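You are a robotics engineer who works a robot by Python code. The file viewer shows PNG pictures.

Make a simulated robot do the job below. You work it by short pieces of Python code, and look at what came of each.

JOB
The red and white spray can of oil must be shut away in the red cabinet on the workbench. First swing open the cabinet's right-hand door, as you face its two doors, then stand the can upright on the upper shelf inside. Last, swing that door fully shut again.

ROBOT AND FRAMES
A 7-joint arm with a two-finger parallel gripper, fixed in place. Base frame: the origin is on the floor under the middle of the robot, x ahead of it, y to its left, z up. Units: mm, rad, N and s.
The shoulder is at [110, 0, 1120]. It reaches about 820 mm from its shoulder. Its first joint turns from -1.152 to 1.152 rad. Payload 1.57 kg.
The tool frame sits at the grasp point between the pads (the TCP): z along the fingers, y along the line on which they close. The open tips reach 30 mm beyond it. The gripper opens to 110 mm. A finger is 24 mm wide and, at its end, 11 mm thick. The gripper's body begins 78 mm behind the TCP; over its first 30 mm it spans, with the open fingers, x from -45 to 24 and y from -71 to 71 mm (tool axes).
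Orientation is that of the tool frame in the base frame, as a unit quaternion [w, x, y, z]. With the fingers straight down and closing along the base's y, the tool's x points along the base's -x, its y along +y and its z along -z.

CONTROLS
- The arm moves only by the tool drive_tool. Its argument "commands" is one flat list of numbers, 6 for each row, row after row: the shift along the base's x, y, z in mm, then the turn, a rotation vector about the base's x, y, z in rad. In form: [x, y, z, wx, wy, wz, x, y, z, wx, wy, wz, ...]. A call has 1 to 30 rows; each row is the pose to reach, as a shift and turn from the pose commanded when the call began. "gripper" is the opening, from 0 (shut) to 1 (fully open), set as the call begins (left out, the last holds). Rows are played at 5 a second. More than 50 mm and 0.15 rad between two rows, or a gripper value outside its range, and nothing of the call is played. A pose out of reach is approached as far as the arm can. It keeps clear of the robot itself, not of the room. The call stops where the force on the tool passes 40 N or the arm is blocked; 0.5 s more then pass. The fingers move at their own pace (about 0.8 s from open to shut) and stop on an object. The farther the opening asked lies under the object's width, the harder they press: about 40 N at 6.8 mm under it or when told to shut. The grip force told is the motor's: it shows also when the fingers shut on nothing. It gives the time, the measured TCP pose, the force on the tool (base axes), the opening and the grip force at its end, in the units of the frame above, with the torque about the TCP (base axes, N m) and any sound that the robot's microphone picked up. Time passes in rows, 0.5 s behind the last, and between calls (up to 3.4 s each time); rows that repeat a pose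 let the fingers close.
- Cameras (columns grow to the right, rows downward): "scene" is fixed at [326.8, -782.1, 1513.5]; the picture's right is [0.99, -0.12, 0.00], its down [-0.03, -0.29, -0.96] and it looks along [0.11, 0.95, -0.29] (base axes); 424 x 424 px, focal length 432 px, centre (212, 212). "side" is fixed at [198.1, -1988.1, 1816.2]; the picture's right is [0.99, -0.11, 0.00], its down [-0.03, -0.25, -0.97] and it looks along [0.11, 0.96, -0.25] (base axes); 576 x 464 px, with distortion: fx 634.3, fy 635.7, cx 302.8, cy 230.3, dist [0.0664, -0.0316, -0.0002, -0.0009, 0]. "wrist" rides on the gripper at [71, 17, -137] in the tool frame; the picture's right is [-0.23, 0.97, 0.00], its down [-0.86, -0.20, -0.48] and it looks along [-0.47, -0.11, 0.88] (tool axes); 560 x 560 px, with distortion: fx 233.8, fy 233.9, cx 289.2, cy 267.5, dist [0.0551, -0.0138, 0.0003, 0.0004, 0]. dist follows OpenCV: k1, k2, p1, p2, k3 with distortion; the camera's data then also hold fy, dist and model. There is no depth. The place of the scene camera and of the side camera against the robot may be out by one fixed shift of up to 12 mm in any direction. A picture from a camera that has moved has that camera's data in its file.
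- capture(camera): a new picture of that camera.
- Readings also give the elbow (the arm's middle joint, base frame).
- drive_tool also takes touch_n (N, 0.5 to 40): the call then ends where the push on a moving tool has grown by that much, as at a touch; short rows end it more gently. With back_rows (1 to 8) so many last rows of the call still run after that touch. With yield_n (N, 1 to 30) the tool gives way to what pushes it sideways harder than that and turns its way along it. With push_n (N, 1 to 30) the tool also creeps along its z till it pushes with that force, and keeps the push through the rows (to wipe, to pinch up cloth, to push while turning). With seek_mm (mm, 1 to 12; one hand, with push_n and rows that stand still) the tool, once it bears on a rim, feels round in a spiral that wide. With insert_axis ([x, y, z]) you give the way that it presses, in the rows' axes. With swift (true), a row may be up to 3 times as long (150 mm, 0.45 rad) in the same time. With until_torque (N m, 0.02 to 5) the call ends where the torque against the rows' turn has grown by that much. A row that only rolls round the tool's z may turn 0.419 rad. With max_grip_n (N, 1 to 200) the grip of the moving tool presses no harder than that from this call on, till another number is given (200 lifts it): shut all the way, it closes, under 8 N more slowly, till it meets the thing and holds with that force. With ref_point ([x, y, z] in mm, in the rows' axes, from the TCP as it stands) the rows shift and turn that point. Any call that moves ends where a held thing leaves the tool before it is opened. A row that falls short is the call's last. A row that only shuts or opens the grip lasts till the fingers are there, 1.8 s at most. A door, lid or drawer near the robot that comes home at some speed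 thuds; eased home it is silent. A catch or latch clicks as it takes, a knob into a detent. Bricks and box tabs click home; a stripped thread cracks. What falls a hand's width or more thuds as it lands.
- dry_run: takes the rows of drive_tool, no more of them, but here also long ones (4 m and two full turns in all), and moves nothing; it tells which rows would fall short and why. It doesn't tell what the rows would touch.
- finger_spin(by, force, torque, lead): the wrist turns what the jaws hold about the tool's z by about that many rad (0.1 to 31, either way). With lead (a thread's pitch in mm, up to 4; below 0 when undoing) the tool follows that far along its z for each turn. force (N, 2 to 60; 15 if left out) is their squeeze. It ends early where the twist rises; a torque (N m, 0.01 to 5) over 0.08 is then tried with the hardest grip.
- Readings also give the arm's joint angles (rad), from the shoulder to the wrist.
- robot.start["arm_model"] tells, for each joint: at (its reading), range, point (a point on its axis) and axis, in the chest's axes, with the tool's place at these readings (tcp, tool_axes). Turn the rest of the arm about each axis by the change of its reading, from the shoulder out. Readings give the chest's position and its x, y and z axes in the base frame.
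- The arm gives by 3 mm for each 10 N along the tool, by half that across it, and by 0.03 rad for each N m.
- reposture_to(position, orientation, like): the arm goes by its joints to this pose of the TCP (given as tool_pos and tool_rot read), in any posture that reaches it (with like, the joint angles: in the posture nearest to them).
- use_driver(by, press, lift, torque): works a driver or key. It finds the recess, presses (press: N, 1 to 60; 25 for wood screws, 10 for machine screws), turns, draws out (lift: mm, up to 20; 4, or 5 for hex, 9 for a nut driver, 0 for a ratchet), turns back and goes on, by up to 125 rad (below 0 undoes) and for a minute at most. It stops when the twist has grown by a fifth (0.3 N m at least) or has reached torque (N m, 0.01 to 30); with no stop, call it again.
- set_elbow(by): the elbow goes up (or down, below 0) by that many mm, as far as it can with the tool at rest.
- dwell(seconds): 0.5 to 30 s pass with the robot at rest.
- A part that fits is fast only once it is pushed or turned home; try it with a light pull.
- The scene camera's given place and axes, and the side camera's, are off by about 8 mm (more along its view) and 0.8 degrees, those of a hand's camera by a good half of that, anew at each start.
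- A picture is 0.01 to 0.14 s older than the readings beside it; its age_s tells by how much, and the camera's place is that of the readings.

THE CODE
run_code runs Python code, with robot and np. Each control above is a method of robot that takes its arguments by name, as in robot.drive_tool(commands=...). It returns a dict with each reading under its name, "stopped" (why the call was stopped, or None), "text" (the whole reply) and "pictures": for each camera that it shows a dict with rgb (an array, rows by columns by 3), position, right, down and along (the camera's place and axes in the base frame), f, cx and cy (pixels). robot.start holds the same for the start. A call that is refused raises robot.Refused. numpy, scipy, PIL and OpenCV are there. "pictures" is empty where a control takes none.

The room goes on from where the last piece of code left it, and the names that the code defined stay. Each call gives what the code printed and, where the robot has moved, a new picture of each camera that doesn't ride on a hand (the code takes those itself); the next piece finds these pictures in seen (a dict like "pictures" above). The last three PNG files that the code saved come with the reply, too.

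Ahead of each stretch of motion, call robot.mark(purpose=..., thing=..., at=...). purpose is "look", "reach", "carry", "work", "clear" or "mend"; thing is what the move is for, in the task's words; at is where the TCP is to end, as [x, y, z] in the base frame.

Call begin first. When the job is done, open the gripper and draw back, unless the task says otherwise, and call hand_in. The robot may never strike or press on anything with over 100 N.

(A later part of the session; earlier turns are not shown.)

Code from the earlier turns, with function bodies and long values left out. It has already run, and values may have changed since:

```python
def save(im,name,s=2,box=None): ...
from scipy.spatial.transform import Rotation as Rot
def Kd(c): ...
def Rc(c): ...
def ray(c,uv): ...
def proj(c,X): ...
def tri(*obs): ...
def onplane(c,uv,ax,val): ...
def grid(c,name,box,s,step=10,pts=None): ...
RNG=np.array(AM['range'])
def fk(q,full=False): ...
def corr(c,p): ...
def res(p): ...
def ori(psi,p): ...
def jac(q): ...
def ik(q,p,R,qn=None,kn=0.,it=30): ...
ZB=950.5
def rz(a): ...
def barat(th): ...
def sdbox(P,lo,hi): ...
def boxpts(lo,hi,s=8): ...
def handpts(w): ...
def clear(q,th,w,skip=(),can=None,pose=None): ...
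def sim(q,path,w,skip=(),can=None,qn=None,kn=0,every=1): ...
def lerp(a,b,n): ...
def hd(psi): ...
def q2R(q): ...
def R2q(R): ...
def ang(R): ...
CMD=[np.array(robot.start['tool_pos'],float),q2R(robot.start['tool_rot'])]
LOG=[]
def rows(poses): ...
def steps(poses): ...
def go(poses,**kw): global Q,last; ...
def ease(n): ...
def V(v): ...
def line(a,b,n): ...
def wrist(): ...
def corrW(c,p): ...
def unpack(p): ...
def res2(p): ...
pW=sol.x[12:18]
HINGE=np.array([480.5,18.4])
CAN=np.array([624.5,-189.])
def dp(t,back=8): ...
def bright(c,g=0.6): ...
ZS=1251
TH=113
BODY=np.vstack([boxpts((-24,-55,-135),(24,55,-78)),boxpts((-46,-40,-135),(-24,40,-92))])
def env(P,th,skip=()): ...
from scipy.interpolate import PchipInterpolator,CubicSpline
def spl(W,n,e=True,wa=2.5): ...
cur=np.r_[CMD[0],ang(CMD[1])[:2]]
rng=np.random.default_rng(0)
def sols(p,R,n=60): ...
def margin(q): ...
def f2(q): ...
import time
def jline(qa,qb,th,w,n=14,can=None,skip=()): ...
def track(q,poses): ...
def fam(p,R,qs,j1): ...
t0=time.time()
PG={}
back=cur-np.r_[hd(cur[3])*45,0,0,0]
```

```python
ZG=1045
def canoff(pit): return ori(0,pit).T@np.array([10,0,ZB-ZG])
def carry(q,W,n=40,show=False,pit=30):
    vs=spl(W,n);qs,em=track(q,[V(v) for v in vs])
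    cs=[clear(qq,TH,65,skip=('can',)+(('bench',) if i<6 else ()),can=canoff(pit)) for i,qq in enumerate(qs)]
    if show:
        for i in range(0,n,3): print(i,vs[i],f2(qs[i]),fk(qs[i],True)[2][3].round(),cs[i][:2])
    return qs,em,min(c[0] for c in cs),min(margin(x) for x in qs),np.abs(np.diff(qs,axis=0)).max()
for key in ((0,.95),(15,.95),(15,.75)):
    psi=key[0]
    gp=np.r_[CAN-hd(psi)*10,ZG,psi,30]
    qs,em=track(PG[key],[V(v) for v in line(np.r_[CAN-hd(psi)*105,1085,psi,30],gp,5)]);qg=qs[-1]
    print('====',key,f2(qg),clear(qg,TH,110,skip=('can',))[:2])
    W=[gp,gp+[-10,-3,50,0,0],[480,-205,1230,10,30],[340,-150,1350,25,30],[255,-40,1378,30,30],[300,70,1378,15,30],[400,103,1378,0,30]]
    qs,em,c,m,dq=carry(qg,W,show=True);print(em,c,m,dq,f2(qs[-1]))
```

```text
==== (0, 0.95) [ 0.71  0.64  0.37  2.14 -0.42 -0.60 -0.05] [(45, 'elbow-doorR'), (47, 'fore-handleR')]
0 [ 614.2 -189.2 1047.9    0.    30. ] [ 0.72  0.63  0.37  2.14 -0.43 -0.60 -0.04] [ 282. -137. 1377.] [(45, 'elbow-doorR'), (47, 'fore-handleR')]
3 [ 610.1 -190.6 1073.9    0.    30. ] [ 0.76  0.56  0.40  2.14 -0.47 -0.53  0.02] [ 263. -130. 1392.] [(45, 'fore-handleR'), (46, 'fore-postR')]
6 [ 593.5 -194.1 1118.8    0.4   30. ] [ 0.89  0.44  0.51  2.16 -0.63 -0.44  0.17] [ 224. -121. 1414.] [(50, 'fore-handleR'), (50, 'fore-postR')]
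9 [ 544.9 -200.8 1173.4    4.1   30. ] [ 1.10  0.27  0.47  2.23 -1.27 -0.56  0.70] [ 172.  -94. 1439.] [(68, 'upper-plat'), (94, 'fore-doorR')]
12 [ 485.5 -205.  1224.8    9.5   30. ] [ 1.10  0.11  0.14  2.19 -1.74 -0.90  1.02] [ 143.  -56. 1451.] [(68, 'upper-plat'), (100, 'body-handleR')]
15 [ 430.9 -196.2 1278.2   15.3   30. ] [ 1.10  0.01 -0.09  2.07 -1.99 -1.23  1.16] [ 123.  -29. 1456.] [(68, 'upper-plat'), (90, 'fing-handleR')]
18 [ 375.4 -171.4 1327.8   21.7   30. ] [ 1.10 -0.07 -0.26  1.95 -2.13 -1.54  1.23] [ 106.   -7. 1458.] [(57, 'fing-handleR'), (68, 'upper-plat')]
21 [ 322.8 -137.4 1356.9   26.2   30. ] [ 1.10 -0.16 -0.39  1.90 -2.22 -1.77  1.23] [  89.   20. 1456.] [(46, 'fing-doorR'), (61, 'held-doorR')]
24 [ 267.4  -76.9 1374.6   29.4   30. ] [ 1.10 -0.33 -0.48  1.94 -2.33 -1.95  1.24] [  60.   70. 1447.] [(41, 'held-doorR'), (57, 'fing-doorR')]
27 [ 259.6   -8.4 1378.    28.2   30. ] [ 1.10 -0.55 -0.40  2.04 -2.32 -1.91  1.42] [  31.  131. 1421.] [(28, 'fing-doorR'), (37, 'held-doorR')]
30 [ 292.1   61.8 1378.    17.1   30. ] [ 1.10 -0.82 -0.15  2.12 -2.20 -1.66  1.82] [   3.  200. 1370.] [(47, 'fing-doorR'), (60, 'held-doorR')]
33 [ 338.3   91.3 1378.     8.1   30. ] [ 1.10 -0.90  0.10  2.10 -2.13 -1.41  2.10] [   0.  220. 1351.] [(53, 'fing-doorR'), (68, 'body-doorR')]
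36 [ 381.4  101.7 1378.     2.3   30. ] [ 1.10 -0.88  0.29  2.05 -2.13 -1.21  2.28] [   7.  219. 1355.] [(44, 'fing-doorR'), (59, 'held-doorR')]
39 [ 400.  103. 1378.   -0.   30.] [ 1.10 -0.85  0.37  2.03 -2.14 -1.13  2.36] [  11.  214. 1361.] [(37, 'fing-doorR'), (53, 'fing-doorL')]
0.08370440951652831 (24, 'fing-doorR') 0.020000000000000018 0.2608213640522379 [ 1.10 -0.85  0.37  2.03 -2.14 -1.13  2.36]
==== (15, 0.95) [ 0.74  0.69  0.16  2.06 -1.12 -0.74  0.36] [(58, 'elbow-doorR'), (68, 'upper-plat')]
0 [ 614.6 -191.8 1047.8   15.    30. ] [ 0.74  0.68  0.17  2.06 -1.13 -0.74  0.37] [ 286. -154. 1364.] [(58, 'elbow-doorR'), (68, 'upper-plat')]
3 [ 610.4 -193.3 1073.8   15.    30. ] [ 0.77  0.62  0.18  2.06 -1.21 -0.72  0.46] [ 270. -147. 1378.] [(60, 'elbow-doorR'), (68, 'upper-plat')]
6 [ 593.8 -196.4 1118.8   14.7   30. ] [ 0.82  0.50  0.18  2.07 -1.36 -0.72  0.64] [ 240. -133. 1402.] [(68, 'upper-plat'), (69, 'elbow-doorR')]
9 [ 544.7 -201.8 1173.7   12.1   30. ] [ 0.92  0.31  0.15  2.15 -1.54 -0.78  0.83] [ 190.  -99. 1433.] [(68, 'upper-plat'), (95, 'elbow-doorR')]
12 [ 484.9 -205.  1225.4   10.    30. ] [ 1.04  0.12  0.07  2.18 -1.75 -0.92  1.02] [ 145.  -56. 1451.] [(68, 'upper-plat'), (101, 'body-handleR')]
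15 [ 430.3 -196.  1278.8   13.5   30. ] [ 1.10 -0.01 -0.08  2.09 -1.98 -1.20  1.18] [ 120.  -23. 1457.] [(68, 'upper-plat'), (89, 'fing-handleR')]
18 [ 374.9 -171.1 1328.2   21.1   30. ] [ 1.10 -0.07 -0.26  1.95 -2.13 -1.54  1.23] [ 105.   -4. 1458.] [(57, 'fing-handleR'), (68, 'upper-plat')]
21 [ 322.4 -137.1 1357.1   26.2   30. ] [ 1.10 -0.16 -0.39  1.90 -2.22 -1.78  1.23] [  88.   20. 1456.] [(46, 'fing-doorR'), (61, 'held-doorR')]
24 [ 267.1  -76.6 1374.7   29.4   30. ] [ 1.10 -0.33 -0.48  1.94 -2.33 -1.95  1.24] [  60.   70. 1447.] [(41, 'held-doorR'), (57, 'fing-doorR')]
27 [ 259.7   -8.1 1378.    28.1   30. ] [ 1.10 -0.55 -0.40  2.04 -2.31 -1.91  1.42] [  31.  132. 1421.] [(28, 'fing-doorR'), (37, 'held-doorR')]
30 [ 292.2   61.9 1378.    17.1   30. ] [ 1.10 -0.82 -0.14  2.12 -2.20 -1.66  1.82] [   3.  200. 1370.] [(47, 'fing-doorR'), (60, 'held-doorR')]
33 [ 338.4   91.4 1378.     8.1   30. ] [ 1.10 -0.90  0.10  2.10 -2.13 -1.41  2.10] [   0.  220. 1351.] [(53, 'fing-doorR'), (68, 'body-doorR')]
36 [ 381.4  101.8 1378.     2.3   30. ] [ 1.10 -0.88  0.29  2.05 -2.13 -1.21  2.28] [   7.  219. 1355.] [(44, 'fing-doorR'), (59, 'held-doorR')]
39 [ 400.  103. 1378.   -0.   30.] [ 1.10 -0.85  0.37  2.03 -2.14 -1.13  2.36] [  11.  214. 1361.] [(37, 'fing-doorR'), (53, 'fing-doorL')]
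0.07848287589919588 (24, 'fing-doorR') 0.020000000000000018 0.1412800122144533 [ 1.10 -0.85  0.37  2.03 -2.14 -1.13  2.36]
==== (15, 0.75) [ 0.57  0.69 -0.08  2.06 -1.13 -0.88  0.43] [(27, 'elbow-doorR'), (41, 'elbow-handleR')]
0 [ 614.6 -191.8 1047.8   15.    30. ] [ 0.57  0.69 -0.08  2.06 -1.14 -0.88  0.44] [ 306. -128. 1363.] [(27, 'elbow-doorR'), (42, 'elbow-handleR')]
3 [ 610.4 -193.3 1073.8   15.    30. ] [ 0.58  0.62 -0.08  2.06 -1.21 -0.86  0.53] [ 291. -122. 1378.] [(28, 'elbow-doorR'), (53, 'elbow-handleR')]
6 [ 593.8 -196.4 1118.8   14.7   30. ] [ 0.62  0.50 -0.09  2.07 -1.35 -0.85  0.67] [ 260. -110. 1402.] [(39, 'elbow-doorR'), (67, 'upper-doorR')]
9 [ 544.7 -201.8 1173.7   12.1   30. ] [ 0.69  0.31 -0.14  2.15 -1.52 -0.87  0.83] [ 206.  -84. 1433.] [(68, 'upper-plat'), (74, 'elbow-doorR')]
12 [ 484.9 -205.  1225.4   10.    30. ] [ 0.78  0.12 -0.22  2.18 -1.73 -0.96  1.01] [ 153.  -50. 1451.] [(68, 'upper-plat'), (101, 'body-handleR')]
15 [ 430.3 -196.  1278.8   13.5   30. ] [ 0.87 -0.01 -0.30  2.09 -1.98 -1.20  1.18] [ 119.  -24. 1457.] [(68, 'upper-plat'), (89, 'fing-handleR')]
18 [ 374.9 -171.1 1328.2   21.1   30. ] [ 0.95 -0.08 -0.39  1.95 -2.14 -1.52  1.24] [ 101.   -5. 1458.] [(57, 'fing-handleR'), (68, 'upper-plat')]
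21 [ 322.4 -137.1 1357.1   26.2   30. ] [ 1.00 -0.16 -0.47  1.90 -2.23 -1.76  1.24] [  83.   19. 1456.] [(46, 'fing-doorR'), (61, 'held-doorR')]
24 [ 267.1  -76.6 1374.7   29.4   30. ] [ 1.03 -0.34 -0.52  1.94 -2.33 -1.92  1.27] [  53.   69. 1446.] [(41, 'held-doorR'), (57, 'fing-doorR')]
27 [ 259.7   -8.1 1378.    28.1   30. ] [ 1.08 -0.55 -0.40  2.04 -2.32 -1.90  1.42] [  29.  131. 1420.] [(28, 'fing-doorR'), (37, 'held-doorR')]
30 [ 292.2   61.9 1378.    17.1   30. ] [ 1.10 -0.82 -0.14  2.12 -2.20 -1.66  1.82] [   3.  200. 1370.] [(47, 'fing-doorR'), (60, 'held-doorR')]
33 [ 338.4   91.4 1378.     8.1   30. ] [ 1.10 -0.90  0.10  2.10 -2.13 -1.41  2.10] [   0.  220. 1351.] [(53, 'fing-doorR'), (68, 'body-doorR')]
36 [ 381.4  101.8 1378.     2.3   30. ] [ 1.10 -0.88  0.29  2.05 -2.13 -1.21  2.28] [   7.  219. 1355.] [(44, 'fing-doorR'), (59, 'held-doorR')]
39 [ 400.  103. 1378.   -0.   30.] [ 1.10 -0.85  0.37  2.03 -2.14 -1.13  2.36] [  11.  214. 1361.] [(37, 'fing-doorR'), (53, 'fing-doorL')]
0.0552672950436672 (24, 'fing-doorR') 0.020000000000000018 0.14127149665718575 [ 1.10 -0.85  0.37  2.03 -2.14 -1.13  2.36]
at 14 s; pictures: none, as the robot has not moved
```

```python
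def mk(psi,j1,pit=30):
    gp=np.r_[CAN-hd(psi)*10,ZG,psi,pit]
    q,e=fam(gp[:3],ori(psi,pit),[.75,.64,.37,2.14,-.42,-.6,0],j1);return gp,q
for psi,j1,W in (
  (0,.7,[[560,-230,1150,-15,30],[450,-220,1290,-20,30],[330,-150,1365,-15,30],[245,-40,1378,-5,30],[300,75,1378,0,30],[400,103,1378,0,30]]),
  (-10,.75,[[560,-240,1150,-22,30],[450,-230,1290,-25,30],[330,-150,1365,-15,30],[245,-40,1378,-5,30],[300,75,1378,0,30],[400,103,1378,0,30]]),
  (0,.65,[[550,-210,1170,0,30],[450,-200,1290,0,30],[330,-150,1365,0,30],[245,-40,1378,0,30],[300,75,1378,0,30],[400,103,1378,0,30]]),
  ):
    gp,qg=mk(psi,j1);print('=====',psi,f2(qg),clear(qg,TH,110,skip=('can',))[:2])
    qs,em,c,m,dq=carry(qg,[gp,gp+[-8,-5,45,0,0]]+W,show=True);print(em,c,m,dq,f2(qs[-1]))
```

```text
===== 0 [ 0.70  0.64  0.35  2.14 -0.43 -0.61 -0.03] [(42, 'elbow-doorR'), (46, 'fore-handleR')]
0 [ 614.3 -189.1 1048.1    0.    30. ] [ 0.70  0.63  0.35  2.14 -0.44 -0.60 -0.03] [ 283. -134. 1377.] [(43, 'elbow-doorR'), (46, 'fore-handleR')]
3 [ 610.2 -191.5 1075.6    0.    30. ] [ 0.75  0.56  0.39  2.14 -0.49 -0.53  0.04] [ 263. -128. 1392.] [(45, 'fore-handleR'), (46, 'fore-postR')]
6 [ 591.4 -209.1 1115.9   -5.    30. ] [ 0.79  0.43  0.40  2.16 -0.48 -0.45  0.12] [ 233. -109. 1415.] [(44, 'fore-handleR'), (44, 'fore-postR')]
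9 [ 547.6 -229.8 1166.5  -16.1   30. ] [ 0.75  0.23  0.32  2.20 -0.31 -0.32  0.15] [ 189.  -62. 1442.] [(35, 'fore-handleR'), (36, 'fore-postR')]
12 [ 500.4 -226.5 1233.   -19.    30. ] [ 1.04 -0.01  0.45  2.28 -0.97 -0.27  0.83] [ 130.  -11. 1457.] [(54, 'fore-doorR'), (57, 'wrist-doorR')]
15 [ 448.4 -219.8 1291.3  -20.    30. ] [ 1.10 -0.21  0.20  2.24 -1.78 -0.51  1.55] [  95.   42. 1455.] [(68, 'upper-plat'), (75, 'body-handleR')]
18 [ 387.7 -192.9 1337.4  -18.3   30. ] [ 1.10 -0.38 -0.03  2.17 -2.11 -0.81  1.79] [  63.   89. 1442.] [(68, 'upper-plat'), (75, 'body-handleR')]
21 [ 328.1 -148.4 1365.4  -14.9   30. ] [ 1.10 -0.54 -0.21  2.12 -2.27 -1.09  1.86] [  36.  131. 1422.] [(58, 'fing-handleR'), (60, 'fing-doorR')]
24 [ 267.7  -90.4 1375.2   -9.2   30. ] [ 1.07 -0.70 -0.38  2.08 -2.39 -1.36  1.87] [   8.  168. 1394.] [(39, 'fing-doorR'), (51, 'held-doorR')]
27 [ 247.   -21.8 1378.    -4.    30. ] [ 1.07 -0.84 -0.36  2.07 -2.42 -1.52  1.95] [ -11.  200. 1363.] [(45, 'held-doorR'), (62, 'fing-doorR')]
30 [ 282.5   57.3 1378.    -0.4   30. ] [ 1.10 -0.97 -0.12  2.09 -2.31 -1.51  2.13] [ -12.  231. 1334.] [(41, 'fing-doorR'), (57, 'held-doorR')]
33 [ 332.7   91.1 1378.     0.    30. ] [ 1.10 -0.96  0.11  2.07 -2.21 -1.36  2.27] [  -6.  233. 1335.] [(53, 'fing-doorR'), (68, 'held-doorR')]
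36 [ 379.6  101.9 1378.     0.    30. ] [ 1.10 -0.89  0.29  2.04 -2.15 -1.20  2.34] [   5.  222. 1351.] [(44, 'fing-doorR'), (60, 'held-doorR')]
39 [ 400.  103. 1378.    0.   30.] [ 1.10 -0.85  0.37  2.03 -2.14 -1.13  2.36] [  11.  214. 1361.] [(37, 'fing-doorR'), (53, 'fing-doorL')]
0.08467157025997768 (33, 'fore-handleR') 0.020000000000000018 0.36955224143814924 [ 1.10 -0.85  0.37  2.03 -2.14 -1.13  2.36]
===== -10 [ 0.75  0.65  0.57  2.10  0.15 -0.58 -0.46] [(23, 'fore-handleR'), (24, 'fore-postR')]
0 [ 614.4 -187.3 1048.2  -10.    30. ] [ 0.75  0.64  0.57  2.10  0.15 -0.57 -0.46] [ 280. -139. 1377.] [(22, 'fore-handleR'), (23, 'fore-postR')]
3 [ 610.3 -189.7 1076.   -10.    30. ] [ 0.77  0.56  0.58  2.09  0.15 -0.48 -0.44] [ 262. -128. 1394.] [(17, 'fore-handleR'), (18, 'fore-postR')]
6 [ 591.6 -211.6 1115.8  -14.    30. ] [ 0.81  0.43  0.56  2.08  0.19 -0.36 -0.40] [ 232. -108. 1416.] [(20, 'fore-handleR'), (21, 'fore-postR')]
9 [ 548.3 -239.8 1165.6  -22.6   30. ] [ 0.78  0.24  0.42  2.08  0.34 -0.22 -0.40] [ 192.  -66. 1441.] [(23, 'fore-handleR'), (25, 'wrist-handleR')]
12 [ 500.3 -236.5 1233.   -24.4   30. ] [ 1.10  0.01  0.62  2.02  0.54  0.08 -0.57] [ 136.  -16. 1456.] [(34, 'fore-doorR'), (41, 'fore-handleR')]
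15 [ 447.9 -229.6 1291.8  -25.    30. ] [ 1.10 -0.19  0.42  1.93  0.67  0.42 -0.69] [ 102.   39. 1455.] [(53, 'fore-doorR'), (55, 'wrist-doorR')]
18 [ 388.9 -199.7 1336.8  -21.3   30. ] [ 1.06 -0.36  0.19  1.87  0.73  0.75 -0.79] [  69.   84. 1444.] [(68, 'upper-plat'), (77, 'body-doorR')]
21 [ 330.6 -150.5 1364.9  -15.1   30. ] [ 0.99 -0.52  0.00  1.83  0.73  1.05 -0.84] [  32.  120. 1426.] [(59, 'fing-handleR'), (62, 'fing-doorR')]
24 [ 269.9  -92.3 1375.    -9.1   30. ] [ 0.93 -0.69 -0.13  1.82  0.70  1.30 -0.84] [  -9.  153. 1396.] [(37, 'fing-doorR'), (50, 'held-doorR')]
27 [ 246.6  -23.9 1378.    -4.1   30. ] [ 0.93 -0.84 -0.10  1.81  0.72  1.45 -0.76] [ -31.  185. 1364.] [(46, 'held-doorR'), (61, 'fing-doorR')]
30 [ 281.7   56.2 1378.    -0.4   30. ] [ 1.02 -0.94  0.12  1.79  0.85  1.47 -0.61] [ -21.  220. 1340.] [(41, 'fing-doorR'), (57, 'held-doorR')]
33 [ 332.2   90.9 1378.     0.    30. ] [ 1.10 -0.94  0.32  1.75  0.93  1.38 -0.51] [   1.  232. 1340.] [(53, 'fing-doorR'), (68, 'held-doorR')]
36 [ 379.4  101.9 1378.     0.    30. ] [ 1.10 -0.87  0.50  1.72  0.90  1.21 -0.42] [  12.  220. 1356.] [(44, 'fing-doorR'), (60, 'held-doorR')]
39 [ 400.  103. 1378.    0.   30.] [ 1.10 -0.82  0.58  1.70  0.88  1.13 -0.38] [  18.  212. 1366.] [(37, 'fing-doorR'), (53, 'fing-doorL')]
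0.09138849994687356 (17, 'fore-handleR') 0.020000000000000018 0.23222914407713413 [ 1.10 -0.82  0.58  1.70  0.88  1.13 -0.38]
===== 0 [ 0.65  0.63  0.28  2.15 -0.47 -0.64  0.02] [(33, 'elbow-doorR'), (43, 'fore-handleR')]
0 [ 614.3 -189.3 1047.9    0.    30. ] [ 0.65  0.63  0.28  2.15 -0.48 -0.63  0.03] [ 288. -127. 1378.] [(34, 'elbow-doorR'), (43, 'fore-handleR')]
3 [ 610.5 -191.9 1073.9    0.    30. ] [ 0.69  0.56  0.31  2.15 -0.53 -0.57  0.10] [ 269. -121. 1392.] [(41, 'elbow-doorR'), (44, 'fore-handleR')]
6 [ 591.6 -200.4 1119.6    0.    30. ] [ 0.83  0.43  0.40  2.17 -0.71 -0.48  0.26] [ 228. -114. 1415.] [(55, 'fore-handleR'), (56, 'fore-postR')]
9 [ 544.  -209.9 1177.9    0.    30. ] [ 1.10  0.25  0.49  2.23 -1.16 -0.50  0.67] [ 169.  -88. 1441.] [(68, 'upper-plat'), (87, 'fore-doorR')]
12 [ 496.6 -206.5 1240.5    0.    30. ] [ 1.10  0.04  0.25  2.22 -1.62 -0.70  1.11] [ 134.  -32. 1455.] [(68, 'upper-plat'), (89, 'body-handleR')]
15 [ 444.6 -199.1 1294.6    0.    30. ] [ 1.10 -0.12  0.03  2.15 -1.90 -0.93  1.36] [ 105.   12. 1457.] [(68, 'upper-plat'), (82, 'body-handleR')]
18 [ 381.6 -178.4 1341.     0.    30. ] [ 1.10 -0.27 -0.17  2.08 -2.09 -1.17  1.51] [  77.   55. 1451.] [(68, 'fing-handleR'), (68, 'upper-plat')]
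21 [ 321.8 -144.1 1366.7    0.    30. ] [ 1.10 -0.42 -0.32  2.05 -2.22 -1.37  1.59] [  51.   96. 1438.] [(57, 'fing-handleR'), (59, 'fing-doorR')]
24 [ 262.7  -85.3 1375.9    0.    30. ] [ 1.10 -0.62 -0.44  2.06 -2.35 -1.54  1.68] [  20.  150. 1409.] [(45, 'fing-doorR'), (51, 'held-doorR')]
27 [ 248.3  -15.7 1378.     0.    30. ] [ 1.10 -0.82 -0.37  2.07 -2.39 -1.59  1.87] [  -2.  198. 1369.] [(44, 'held-doorR'), (61, 'fing-doorR')]
30 [ 284.9   60.4 1378.     0.    30. ] [ 1.10 -0.97 -0.11  2.09 -2.30 -1.51  2.14] [ -12.  231. 1333.] [(43, 'fing-doorR'), (59, 'held-doorR')]
33 [ 334.6   91.8 1378.     0.    30. ] [ 1.10 -0.96  0.12  2.07 -2.21 -1.36  2.27] [  -6.  233. 1335.] [(53, 'fing-doorR'), (68, 'held-doorR')]
36 [ 380.2  102.  1378.     0.    30. ] [ 1.10 -0.89  0.30  2.04 -2.15 -1.20  2.34] [   5.  222. 1351.] [(44, 'fing-doorR'), (60, 'held-doorR')]
39 [ 400.  103. 1378.    0.   30.] [ 1.10 -0.85  0.37  2.03 -2.14 -1.13  2.36] [  11.  214. 1361.] [(37, 'fing-doorR'), (53, 'fing-doorL')]
0.08521151848211027 (34, 'elbow-doorR') 0.020000000000000018 0.1755332944703305 [ 1.10 -0.85  0.37  2.03 -2.14 -1.13  2.36]
at 14 s; pictures: none, as the robot has not moved
```

```python
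from scipy.optimize import minimize
PSI=8
gp=np.r_[CAN-hd(PSI)*10,ZG,PSI,30]
res_=[]
Es=([400,-280,1300,0,40],[400,-250,1290,10,40],[420,-270,1270,5,40],[380,-260,1290,10,50],[420,-300,1280,0,45],[440,-270,1280,0,35],[370,-300,1290,10,45])
Fs={}
for nm,F in (('a',[502,-205,1120,PSI,30]),('b',[500,-235,1150,PSI,30]),('c',[490,-245,1180,5,35]),('d',[505,-230,1130,0,35])):
    for j1 in (.8,.95):
        q,e=fam(np.array(F[:3],float),ori(*F[3:]),[.85,.4,.3,2.3,-.9,-.7,.3],j1)
        qs,em=track(q,[V(v) for v in spl([F,gp-np.r_[hd(PSI)*62,-25,0,0],gp],10)])
        Fs[nm,j1]=(F,q);print(nm,f2(q),round(e,1),'-> grasp',f2(qs[-1]),min(clear(x,TH,110,skip=('can',))[0] for x in qs))
for E in Es:
    qs,em=track(Q,[V(v) for v in spl([cur,back,E],14)])
    for k,(F,qb) in Fs.items():
        c,L,P=jline(qs[-1],qb,TH,110,n=12);res_.append((c[0],round(L),E,k,c[1],f2(qs[-1]),P[:,2].max().round()))
for x in sorted(res_,reverse=True)[:14]:print(x)
```

```text
a [ 0.80  0.33 -0.05  2.38 -1.27 -0.88  0.48] 0.0 -> grasp [ 0.56  0.66  0.02  2.13 -0.88 -0.78  0.31] (20, 'elbow-doorR')
a [ 0.95  0.33  0.13  2.38 -1.26 -0.81  0.46] 0.0 -> grasp [ 0.67  0.66  0.17  2.12 -0.84 -0.71  0.23] (40, 'elbow-doorR')
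b [ 0.80  0.31 -0.17  2.25 -1.48 -0.93  0.69] 0.0 -> grasp [ 0.51  0.66 -0.06  2.13 -0.89 -0.82  0.34] (11, 'elbow-doorR')
b [ 0.95  0.31  0.01  2.25 -1.48 -0.87  0.68] 0.0 -> grasp [ 0.62  0.66  0.10  2.12 -0.86 -0.74  0.27] (31, 'elbow-doorR')
c [ 0.80  0.23 -0.20  2.16 -1.70 -0.86  0.97] 0.0 -> grasp [ 0.52  0.66 -0.05  2.13 -0.89 -0.82  0.34] (12, 'elbow-doorR')
c [ 0.95  0.22 -0.03  2.16 -1.71 -0.81  0.98] 0.0 -> grasp [ 0.62  0.66  0.10  2.12 -0.86 -0.74  0.27] (31, 'elbow-doorR')
d [ 0.80  0.27 -0.01  2.32 -1.27 -0.67  0.65] 0.0 -> grasp [ 0.59  0.66  0.06  2.12 -0.87 -0.76  0.29] (26, 'elbow-doorR')
d [ 0.95  0.28  0.17  2.32 -1.25 -0.62  0.63] 0.0 -> grasp [ 0.69  0.66  0.20  2.12 -0.83 -0.69  0.22] (45, 'elbow-doorR')
(68, 559, [370, -300, 1290, 10, 45], ('c', 0.95), 'upper-plat', '[-0.97 -0.70 -1.22  1.48 -0.26  1.20 -0.58]', np.float64(1461.0))
(68, 549, [370, -300, 1290, 10, 45], ('c', 0.8), 'upper-plat', '[-0.97 -0.70 -1.22  1.48 -0.26  1.20 -0.58]', np.float64(1454.0))
(68, 494, [420, -300, 1280, 0, 45], ('c', 0.95), 'fing-can', '[-1.04 -0.56 -1.35  1.56 -0.25  0.96 -0.42]', np.float64(1434.0))
(68, 494, [380, -260, 1290, 10, 50], ('c', 0.95), 'fing-can', '[-0.94 -0.59 -1.18  1.54 -0.22  1.19 -0.51]', np.float64(1429.0))
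(68, 489, [380, -260, 1290, 10, 50], ('c', 0.8), 'upper-plat', '[-0.94 -0.59 -1.18  1.54 -0.22  1.19 -0.51]', np.float64(1425.0))
(68, 487, [420, -300, 1280, 0, 45], ('c', 0.8), 'upper-plat', '[-1.04 -0.56 -1.35  1.56 -0.25  0.96 -0.42]', np.float64(1430.0))
(68, 467, [400, -250, 1290, 10, 40], ('c', 0.95), 'upper-plat', '[-0.87 -0.64 -1.13  1.68 -0.16  0.96 -0.55]', np.float64(1422.0))
(68, 462, [400, -250, 1290, 10, 40], ('c', 0.8), 'upper-plat', '[-0.87 -0.64 -1.13  1.68 -0.16  0.96 -0.55]', np.float64(1418.0))
(68, 460, [420, -270, 1270, 5, 40], ('c', 0.95), 'fing-can', '[-0.94 -0.60 -1.24  1.72 -0.18  0.83 -0.51]', np.float64(1414.0))
(68, 455, [420, -270, 1270, 5, 40], ('c', 0.8), 'upper-plat', '[-0.94 -0.60 -1.24  1.72 -0.18  0.83 -0.51]', np.float64(1410.0))
(68, 454, [400, -280, 1300, 0, 40], ('c', 0.95), 'upper-plat', '[-0.83 -0.56 -1.17  1.65 -0.17  0.90 -0.46]', np.float64(1421.0))
(68, 450, [400, -280, 1300, 0, 40], ('c', 0.8), 'upper-plat', '[-0.83 -0.56 -1.17  1.65 -0.17  0.90 -0.46]', np.float64(1418.0))
(68, 418, [440, -270, 1280, 0, 35], ('c', 0.8), 'upper-plat', '[-0.91 -0.55 -1.25  1.77 -0.13  0.66 -0.47]', np.float64(1403.0))
(67, 422, [440, -270, 1280, 0, 35], ('c', 0.95), 'fing-can', '[-0.91 -0.55 -1.25  1.77 -0.13  0.66 -0.47]', np.float64(1406.0))
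at 14 s; pictures: none, as the robot has not moved
```

```python
BODYf=BODY;BODY=BODYf[::3]
def evalEF(x,full=False):
    E=x[:5];F=x[5:10];j1=x[10];psi=x[11]
    gp=np.r_[CAN-hd(psi)*10,ZG,psi,30]
    va=spl([cur,back,E],8);qs,em=track(Q,[V(v) for v in va]);qa=qs[-1]
    q=np.array([j1,.3,.3,2.3,-.9,-.6,.3])
    for i in range(8):
        qn=q.copy();qn[0]=j1;q,e=ik(q,F[:3],ori(*F[3:]),qn,1.,it=4)
    qb,e=ik(q,F[:3],ori(*F[3:]))
    c,L,P=jline(qa,qb,TH,100,n=9)
    vb=spl([F,gp-np.r_[hd(psi)*66,-25,0,0],gp],6);qg,em2=track(qb,[V(v) for v in vb])
    c2=min(clear(z,TH,110,skip=('can',))[0] for z in qg[1::2])
    Lt=L+np.linalg.norm(E[:3]-back[:3])+np.linalg.norm(F[:3]-gp[:3])
    mg=min(margin(qa),margin(qb),min(margin(z) for z in qg))
    cost=Lt+12*max(0,42-c[0])+12*max(0,45-c2[0])+20*(em+em2+e)+2000*max(0,.12-mg)+1.0*(abs(E[3]-F[3])+abs(E[4]-F[4])+abs(F[3]-psi)+abs(F[4]-30))*.5
    if full:return cost,Lt,c,c2,qa,qb,qg[-1],P
    return cost
x=np.array([420,-270,1290,5,40, 505,-230,1130,0,35,.98,8.]);bc=evalEF(x);t0=time.time();n=0
sg=np.array([15,15,15,5,5,12,12,15,4,3,.03,3])
while time.time()-t0<45:
    y=x+sg*rng.normal(size=12)*(rng.random(12)<.4);c=evalEF(y);n+=1
    if c<bc:x,bc=y,c
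print(n,x);o=evalEF(x,True);print(o[:4],f2(o[4]),f2(o[5]),f2(o[6]));print(o[7])
BODY=BODYf
```

```text
232 [ 409.3 -215.1 1217.9  -21.6   32.3  509.2 -213.9 1123.8   -9.2   32.9
    0.8    4.4]
(np.float64(468.1480530159343), np.float64(452.8555827208939), (42, 'fore-doorR'), (46, 'elbow-doorR')) [ 0.02 -0.28 -0.47  2.33  0.13  0.06 -0.29] [ 0.83  0.24  0.27  2.40 -0.63 -0.52  0.28] [ 0.71  0.65  0.28  2.14 -0.66 -0.64  0.10]
[[ 409.3 -215.1 1217.9]
 [ 419.6 -224.5 1215.9]
 [ 432.  -231.3 1210.8]
 [ 445.7 -235.5 1201.9]
 [ 460.1 -237.  1189.5]
 [ 474.2 -235.7 1174.2]
 [ 487.4 -231.4 1157.1]
 [ 499.2 -224.2 1139.7]
 [ 509.2 -213.9 1123.8]]
at 14 s; pictures: none, as the robot has not moved
```

```python
def ik2(q,p,R,wr=200,lam=5,it=30):
    q=q.copy()
    for i in range(it):
        pc,Rc_,J=jac(q);J=J.copy();J[3:]*=wr/200
        e=np.r_[p-pc,Rot.from_matrix(R@Rc_.T).as_rotvec()*wr]
        dq=J.T@np.linalg.solve(J@J.T+lam**2*np.eye(6),e);m=np.abs(dq).max()
        if m>.1:dq*=.1/m
        q=np.clip(q+dq,RNG[:,0]+.02,RNG[:,1]-.02)
        if m<1e-4:break
    return q,np.linalg.norm(e)
E=x[:5];F=x[5:10]
for Wp in ([cur,back,E,F],[cur,back,[400,-225,1250,-15,36],[470,-235,1170,-22,33],[515,-215,1115,-8,31]]):
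  for n in (24,80):
    vs=spl(Wp,n);q=Q.copy();print('---')
    for i,v in enumerate(vs):
        q,e=ik2(q,*V(v))
        if i%(n//12)==0 or i==n-1:print(v,f2(q),round(e,1),fk(q,True)[2][3].round(),clear(q,TH,26)[:2])
print(robot.dry_run(commands=rows([V(v) for v in spl([cur,back,E,F,np.r_[CAN-hd(4)*10,ZG,4,30]],30)]))['text'])
```

```text
62.3 -100.9 1321.5   45.6   35. ] [-0.97 -0.80 -0.82  1.71  0.01  1.23 -0.71] 0.0 [  -3. -201. 1367.] [(22, 'fing-handleR'), (30, 'fing-doorR')]
[ 365.6 -130.9 1312.5   36.4   34.6] [-0.87 -0.79 -0.84  1.76 -0.01  1.13 -0.69] 0.0 [ -21. -187. 1369.] [(36, 'fing-handleR'), (50, 'fing-postR')]
[ 372.4 -161.  1295.    19.9   33.9] [-0.66 -0.73 -0.83  1.91 -0.02  0.89 -0.61] 0.0 [ -44. -146. 1383.] [(65, 'fing-handleR'), (68, 'upper-plat')]
[ 382.1 -187.4 1271.7    1.3   33.2] [-0.40 -0.60 -0.75  2.10  0.00  0.57 -0.48] 0.0 [ -41.  -85. 1410.] [(68, 'upper-plat'), (95, 'body-doorR')]
[ 394.1 -206.7 1245.9  -14.2   32.6] [-0.13 -0.42 -0.59  2.25  0.05  0.27 -0.34] 0.0 [  -5.  -31. 1436.] [(68, 'upper-plat'), (87, 'body-handleR')]
[ 407.7 -215.  1220.6  -21.5   32.3] [ 0.02 -0.29 -0.46  2.33  0.10  0.07 -0.26] 0.0 [  36.  -11. 1449.] [(68, 'upper-plat'), (77, 'fore-doorR')]
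[ 427.7 -215.  1195.   -21.1   32.3] [-0.21 -0.21 -0.67  2.37  0.11 -0.07 -0.26] 0.0 [  64.  -27. 1453.] [(63, 'fore-doorR'), (65, 'wrist-doorR')]
[ 459.2 -214.8 1165.7  -18.3   32.5] [-0.96 -0.15 -1.39  2.41 -0.06 -0.23 -0.12] 0.0 [ 107.  -52. 1454.] [(50, 'fore-doorR'), (52, 'wrist-doorR')]
[ 489.5 -214.4 1140.2  -13.6   32.7] [-1.10 -0.31 -1.68  2.32  0.40 -0.23 -0.70] 118.1 [  85. -107. 1439.] [(68, 'upper-plat'), (113, 'fore-doorR')]
[ 506.4 -214.  1126.1   -9.9   32.9] [-1.10 -0.46 -1.69  2.26  0.69 -0.23 -1.13] 148.8 [  65. -147. 1421.] [(68, 'upper-plat'), (146, 'fore-doorR')]
[ 509.2 -213.9 1123.8   -9.2   32.9] [-1.10 -0.50 -1.69  2.23  0.83 -0.23 -1.31] 149.9 [  59. -159. 1413.] [(68, 'upper-plat'), (147, 'fing-bench')]
---
[ 392.9  -60.6 1322.    46.2   35. ] [-1.03 -0.72 -0.82  1.75  0.05  1.10 -0.69] 0.0 [  20. -188. 1386.] [(5, 'fing-doorR'), (5, 'fing-handleR')]
[ 382.8  -69.  1322.    46.2   35. ] [-1.00 -0.74 -0.81  1.75  0.04  1.13 -0.69] 0.0 [  12. -191. 1381.] [(3, 'fing-handleR'), (8, 'fing-doorR')]
[ 364.1  -86.9 1322.    46.2   35. ] [-0.97 -0.79 -0.80  1.73  0.03  1.20 -0.71] 0.0 [  -2. -196. 1371.] [(11, 'fing-handleR'), (18, 'fing-doorR')]
[ 363.  -111.2 1319.5   43.5   34.9] [-0.95 -0.80 -0.84  1.71  0.00  1.22 -0.71] 0.0 [  -7. -199. 1366.] [(26, 'fing-handleR'), (40, 'fing-doorR')]
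[ 367.  -138.6 1308.8   32.7   34.5] [-0.83 -0.78 -0.84  1.79 -0.02  1.09 -0.67] 0.0 [ -27. -179. 1371.] [(42, 'fing-handleR'), (53, 'fing-postR')]
[ 373.7 -165.3 1291.8   17.1   33.8] [-0.63 -0.71 -0.82  1.94 -0.02  0.84 -0.59] 0.0 [ -46. -137. 1386.] [(68, 'upper-plat'), (70, 'fing-handleR')]
[ 382.6 -188.6 1270.5    0.4   33.2] [-0.39 -0.59 -0.75  2.11  0.01  0.55 -0.47] 0.0 [ -40.  -82. 1411.] [(68, 'upper-plat'), (95, 'body-doorR')]
[ 393.4 -205.9 1247.2  -13.6   32.6] [-0.15 -0.43 -0.60  2.24  0.05  0.28 -0.35] 0.0 [  -7.  -33. 1435.] [(68, 'upper-plat'), (88, 'body-handleR')]
[ 405.6 -214.6 1224.2  -21.2   32.3] [ 0.02 -0.31 -0.46  2.32  0.10  0.09 -0.26] 0.0 [  31.  -10. 1448.] [(68, 'upper-plat'), (80, 'fore-doorR')]
[ 421.5 -215.  1201.8  -21.4   32.3] [-0.12 -0.24 -0.58  2.36  0.12 -0.03 -0.27] 0.0 [  56.  -22. 1453.] [(67, 'fore-doorR'), (68, 'upper-plat')]
[ 447.2 -214.9 1176.3  -19.6   32.4] [-0.61 -0.16 -1.05  2.40  0.01 -0.17 -0.18] 0.0 [  90.  -43. 1454.] [(53, 'fore-doorR'), (55, 'wrist-doorR')]
[ 477.3 -214.6 1150.3  -15.7   32.6] [-1.10 -0.27 -1.61  2.32  0.39 -0.20 -0.65] 75.9 [  93.  -93. 1444.] [(68, 'upper-plat'), (91, 'fore-doorR')]
[ 498.9 -214.2 1132.3  -11.6   32.8] [-1.10 -0.54 -1.62  2.19  1.10 -0.25 -1.58] 119.0 [  55. -167. 1409.] [(68, 'upper-plat'), (145, 'body-handleR')]
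[ 508.7 -214.  1124.1   -9.3   32.9] [-1.10 -0.77 -1.52  2.16  1.29 -0.43 -1.94] 131.2 [  28. -220. 1363.] [(68, 'upper-plat'), (147, 'fing-bench')]
[ 509.2 -213.9 1123.8   -9.2   32.9] [-1.10 -0.77 -1.52  2.16  1.29 -0.43 -1.94] 132.0 [  27. -221. 1362.] [(68, 'upper-plat'), (147, 'fing-bench')]
---
[ 390.3  -62.7 1322.    46.2   35. ] [-1.02 -0.72 -0.82  1.75  0.05  1.11 -0.69] 0.0 [  18. -189. 1385.] [(4, 'fing-handleR'), (5, 'fing-doorR')]
[ 371.9  -77.7 1322.    46.2   35. ] [-0.98 -0.77 -0.80  1.74  0.04  1.17 -0.70] 0.0 [   3. -193. 1376.] [(4, 'fing-handleR'), (12, 'fing-doorR')]
[ 362.4 -104.4 1321.3   45.2   35. ] [-0.97 -0.80 -0.83  1.70  0.01  1.23 -0.72] 0.0 [  -3. -201. 1367.] [(23, 'fing-handleR'), (33, 'fing-doorR')]
[ 366.1 -139.7 1313.3   34.7   35.2] [-0.86 -0.79 -0.86  1.74 -0.03  1.14 -0.68] 0.0 [ -21. -185. 1371.] [(43, 'fing-handleR'), (57, 'fing-postR')]
[ 373.5 -174.7 1298.1   17.4   35.5] [-0.66 -0.70 -0.85  1.87 -0.04  0.92 -0.58] 0.0 [ -38. -141. 1389.] [(68, 'upper-plat'), (80, 'fing-handleR')]
[ 383.8 -204.  1278.2   -0.7   35.8] [-0.43 -0.55 -0.79  2.02 -0.03  0.64 -0.45] 0.0 [ -29.  -84. 1416.] [(68, 'upper-plat'), (105, 'body-handleR')]
[ 396.4 -222.6 1256.   -13.3   36. ] [-0.24 -0.41 -0.71  2.12 -0.00  0.42 -0.32] 0.0 [   4.  -44. 1437.] [(68, 'upper-plat'), (101, 'body-handleR')]
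[ 417.1 -229.8 1228.4  -18.3   35.5] [-0.24 -0.29 -0.73  2.20  0.05  0.22 -0.29] 0.0 [  40.  -36. 1448.] [(68, 'upper-plat'), (86, 'fore-doorR')]
[ 451.8 -234.2 1190.4  -21.4   33.8] [-0.66 -0.15 -1.13  2.27  0.12 -0.04 -0.28] 0.0 [  94.  -44. 1454.] [(58, 'fore-doorR'), (60, 'wrist-doorR')]
[ 481.9 -233.4 1155.8  -20.9   32.5] [-1.10 -0.22 -1.71  2.27  0.52 -0.20 -0.70] 109.3 [  99.  -80. 1448.] [(68, 'upper-plat'), (105, 'fore-doorR')]
[ 502.8 -223.6 1130.3  -14.    31.5] [-1.10 -0.50 -1.64  2.24  0.86 -0.31 -1.28] 137.9 [  59. -158. 1414.] [(68, 'upper-plat'), (146, 'fore-doorR')]
[ 513.3 -216.3 1117.2   -8.9   31.1] [-1.10 -0.71 -1.58  2.21  1.02 -0.38 -1.64] 144.9 [  34. -209. 1374.] [(68, 'upper-plat'), (141, 'fing-bench')]
[ 515. -215. 1115.   -8.   31.] [-1.10 -0.78 -1.55  2.20  1.08 -0.42 -1.75] 145.1 [  27. -222. 1360.] [(68, 'upper-plat'), (139, 'fing-bench')]
---
[ 392.8  -60.6 1322.    46.2   35. ] [-1.03 -0.72 -0.82  1.75  0.05  1.10 -0.69] 0.0 [  20. -188. 1386.] [(5, 'fing-doorR'), (5, 'fing-handleR')]
[ 382.   -69.4 1322.    46.2   35. ] [-1.00 -0.74 -0.81  1.75  0.04  1.13 -0.69] 0.0 [  11. -191. 1381.] [(3, 'fing-handleR'), (8, 'fing-doorR')]
[ 363.1  -88.4 1322.    46.2   35. ] [-0.96 -0.79 -0.80  1.73  0.03  1.20 -0.71] 0.0 [  -3. -197. 1370.] [(12, 'fing-handleR'), (18, 'fing-doorR')]
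[ 363.3 -116.5 1319.5   42.7   35.1] [-0.95 -0.80 -0.84  1.70 -0.00  1.22 -0.71] 0.0 [  -7. -199. 1367.] [(29, 'fing-handleR'), (46, 'fing-doorR')]
[ 367.7 -148.7 1310.1   30.8   35.3] [-0.82 -0.77 -0.86  1.77 -0.03  1.10 -0.66] 0.0 [ -26. -176. 1374.] [(51, 'fing-handleR'), (62, 'fing-postR')]
[ 374.9 -179.5 1295.4   14.6   35.6] [-0.62 -0.68 -0.84  1.89 -0.04  0.87 -0.57] 0.0 [ -39. -133. 1393.] [(68, 'upper-plat'), (86, 'fing-handleR')]
[ 384.4 -205.2 1277.1   -1.5   35.8] [-0.41 -0.55 -0.79  2.02 -0.02  0.63 -0.44] 0.0 [ -27.  -82. 1418.] [(68, 'upper-plat'), (105, 'body-handleR')]
[ 395.7 -222.  1257.1  -12.9   36. ] [-0.24 -0.41 -0.71  2.12 -0.00  0.42 -0.33] 0.0 [   2.  -45. 1437.] [(68, 'upper-plat'), (101, 'body-handleR')]
[ 412.7 -228.9 1233.5  -17.6   35.7] [-0.22 -0.31 -0.72  2.19  0.04  0.26 -0.29] 0.0 [  33.  -36. 1447.] [(68, 'upper-plat'), (90, 'fore-doorR')]
[ 442.9 -233.4 1200.1  -20.8   34.3] [-0.48 -0.18 -0.95  2.25  0.12  0.03 -0.30] 0.0 [  80.  -40. 1454.] [(64, 'fore-doorR'), (66, 'wrist-doorR')]
[ 472.3 -234.9 1167.2  -22.    32.9] [-1.10 -0.16 -1.66  2.26  0.39 -0.14 -0.55] 67.2 [ 108.  -63. 1452.] [(68, 'upper-plat'), (85, 'fore-doorR')]
[ 494.8 -228.3 1140.2  -17.3   31.9] [-1.10 -0.61 -1.53  2.18  1.20 -0.42 -1.66] 109.3 [  47. -184. 1396.] [(68, 'upper-plat'), (143, 'cam-doorR')]
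[ 508.7 -219.6 1122.9  -11.2   31.3] [-1.10 -0.79 -1.50  2.20  1.16 -0.49 -1.79] 134.5 [  26. -224. 1359.] [(68, 'upper-plat'), (147, 'fing-bench')]
[ 514.7 -215.2 1115.3   -8.1   31. ] [-1.10 -0.86 -1.49  2.20  1.16 -0.50 -1.86] 143.2 [  19. -238. 1342.] [(68, 'upper-plat'), (139, 'fing-bench')]
[ 515. -215. 1115.   -8.   31.] [-1.10 -0.86 -1.49  2.20  1.16 -0.50 -1.87] 143.5 [  18. -239. 1341.] [(68, 'upper-plat'), (139, 'fing-bench')]
every row is in reach
at 14 s; pictures: scene, side
```

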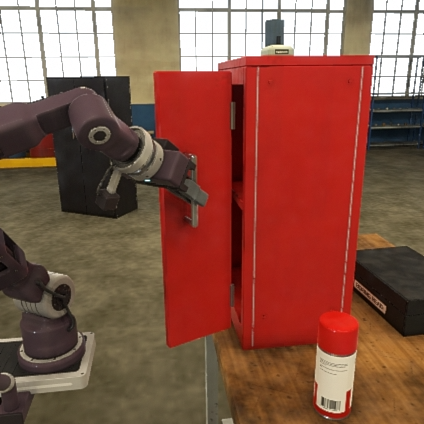

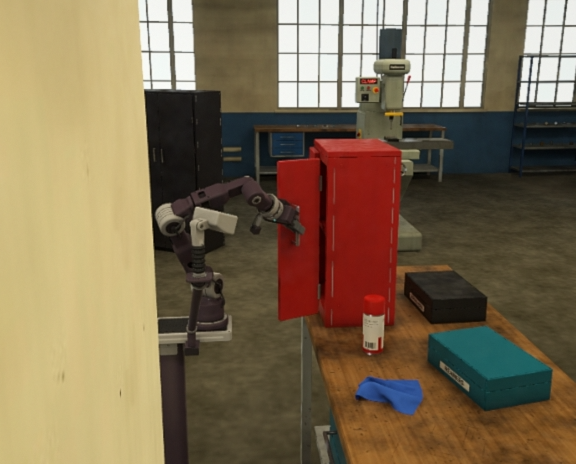

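```python
b1=cur-np.r_[hd(cur[3])*30,0,0,0];b2=cur-np.r_[hd(cur[3])*50+[0,3],0,0,0]
E=np.array([404,-216,1230,-19,33.])
vs=spl([cur,b1,b2,E],20);ps=[V(v) for v in vs];print(steps(ps))
qs,em=track(Q,ps);print(min(clear(q,TH,24)[0] for q in qs),f2(qs[-1]))
robot.mark(purpose='clear',thing="cabinet's right-hand door handle",at=[float(v) for v in b2[:3]])
r=go([tuple(CMD)],gripper=0.22)
robot.mark(purpose='reach',thing="spray can of oil",at=[float(v) for v in E[:3]])
r=go(ps)
W5=corrW(wrist(),pW);grid(W5,'a.png',(0,0,560,560),2,20,pts=[[*CAN,ZB],[*CAN,1122]])
```

```text
(np.float64(16.799967701541526), 0.13794796520052613)
(3, 'fing-handleR') [-0.06 -0.33 -0.55  2.29  0.08  0.16 -0.29]
clock: 14.5
tool_pos: [393.0, -60.6, 1320.9]
tool_rot: [0.427, -0.346, 0.816, 0.181]
force: [0.5, -0.6, -0.1]
mean force: [0.07, 0.73, 1.06]
ft_torque: [-0.02, -0.01, 0.02]
width: 24.7
grasp_force: 0.1
joint angles: [-1.023, -0.723, -0.82, 1.763, 0.049, 1.093, -0.689]
elbow: [16.4, -185.3, 1382.3]
joints allow a turn about the tool's z of: [4.538, -2.443]
chest position: [110.2, -0.3, 1120.2]
chest axes: [[1.0, 0.0, 0.0], [0.0, 1.0, 0.0], [0.0, 0.0, 1.0]]
heading,pitch,roll [46.  34.8 -0. ]
clock: 19.0
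tool_pos: [401.8, -215.7, 1228.0]
tool_rot: [0.471, 0.146, 0.867, -0.079]
force: [-0.7, 0.1, -0.9]
ft_torque: [0.01, 0.02, -0.08]
width: 24.7
grasp_force: 0.1
joint angles: [-0.045, -0.33, -0.545, 2.278, 0.157, 0.173, -0.374]
elbow: [24.0, -16.8, 1445.4]
joints allow a turn about the tool's z of: [4.363, -5.236]
chest position: [110.2, -0.3, 1120.2]
chest axes: [[1.0, 0.0, 0.0], [0.0, 1.0, 0.0], [0.0, 0.0, 1.0]]
heading,pitch,roll [-19.1  33.    0. ]
at 19 s; pictures: scene, side, a.png
```

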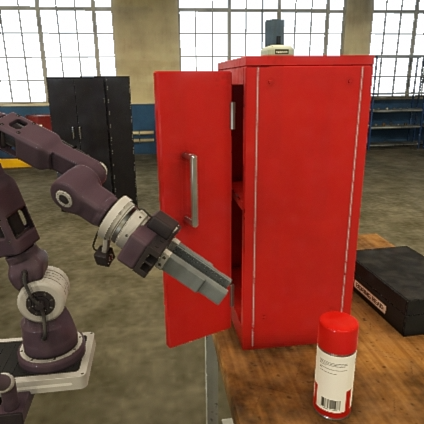

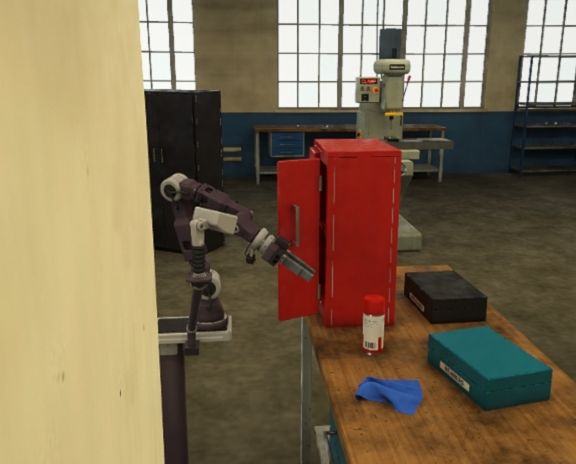

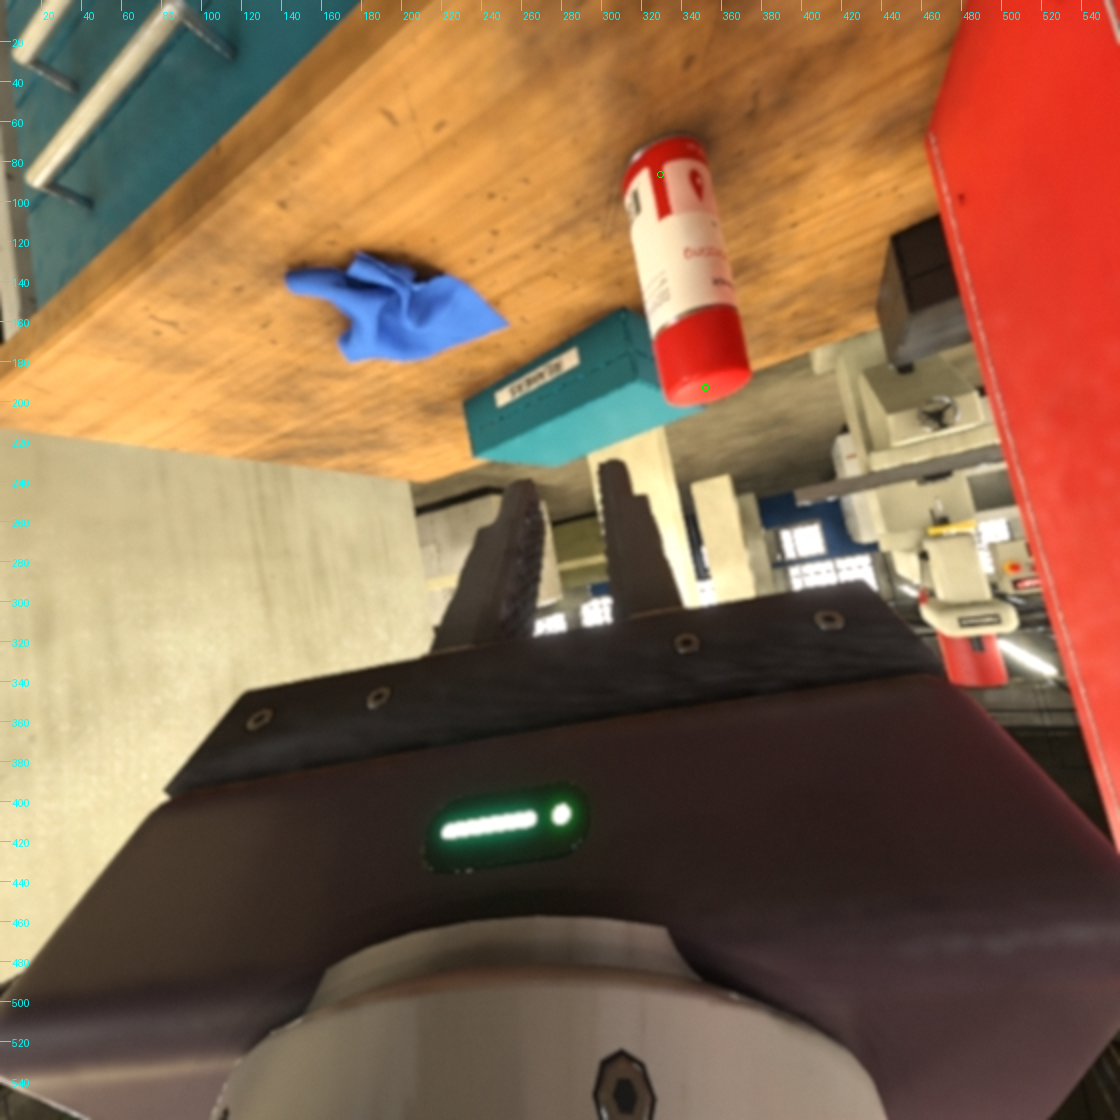

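```python
F=np.array([508,-214,1122,-6,32.])
qb,e=fam(F[:3],ori(*F[3:]),[.83,.24,.27,2.4,-.63,-.52,.28],.92);print(f2(qb),e)
c,L,P=jline(Q,qb,TH,25,n=20);print(c,L);print(P[::3])
PSI=4;gp=np.r_[CAN-hd(PSI)*10,ZG,PSI,30]
vb=spl([F,gp-np.r_[hd(PSI)*66,-25,0,0],gp],10);qg,em=track(qb,[V(v) for v in vb]);print(f2(qg[-1]),min(clear(z,TH,110)[0] for z in qg),min(clear(z,TH,110,skip=('can',))[0] for z in qg))
def repo(v,like):
    global last,Q
    p,R=V(v)
    r=robot.reposture_to(position=[float(a) for a in p],orientation=R2q(R),like=[float(a) for a in like]);last=r;LOG.append(r);Q=np.array(r['joint angles'])
    print(r['text']);print(ang(q2R(r['tool_rot'])))
    CMD[:]=[np.array(r['tool_pos'],float),q2R(r['tool_rot'])] if r['stopped'] else [p,R]
    return r
if c[0]>35:
    robot.mark(purpose='reach',thing="spray can of oil",at=[float(v) for v in F[:3]])
    r=repo(F,qb)
    W6=corrW(wrist(),pW)
    a=np.linspace(0,2*np.pi,16,endpoint=False)
    def canpts(c,zb): return [[c[0]+32.5*np.cos(t),c[1]+32.5*np.sin(t),zb+h] for t in a for h in (0,172)]
    grid(W6,'a.png',(200,40,460,340),3.5,20,pts=canpts(CAN,ZB))
```

```text
[ 0.92  0.26  0.32  2.41 -0.74 -0.57  0.30] 9.61489711124316e-13
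(49, 'fore-doorR') 176.78279891095582
[[ 401.7 -216.2 1228. ]
 [ 414.4 -233.1 1226.4]
 [ 431.8 -243.8 1218.5]
 [ 452.  -248.3 1202.6]
 [ 472.3 -246.3 1179.7]
 [ 490.3 -237.2 1153.2]
 [ 504.3 -220.9 1128.7]]
[ 0.72  0.65  0.31  2.14 -0.63 -0.63  0.08] (21, 'fing-can') (47, 'elbow-doorR')
clock: 21.1
tool_pos: [507.6, -214.9, 1122.8]
tool_rot: [0.484, 0.044, 0.874, -0.028]
force: [0.1, 0.2, -0.4]
ft_torque: [-0.01, 0.01, 0.0]
width: 24.7
grasp_force: 0.0
joint angles: [0.901, 0.258, 0.298, 2.416, -0.744, -0.576, 0.3]
elbow: [182.4, -80.3, 1437.7]
chest position: [110.2, -0.3, 1120.2]
chest axes: [[1.0, 0.0, 0.0], [0.0, 1.0, 0.0], [0.0, 0.0, 1.0]]
[-6.  32.  -0.4]
at 21 s; pictures: scene, side, a.png
```

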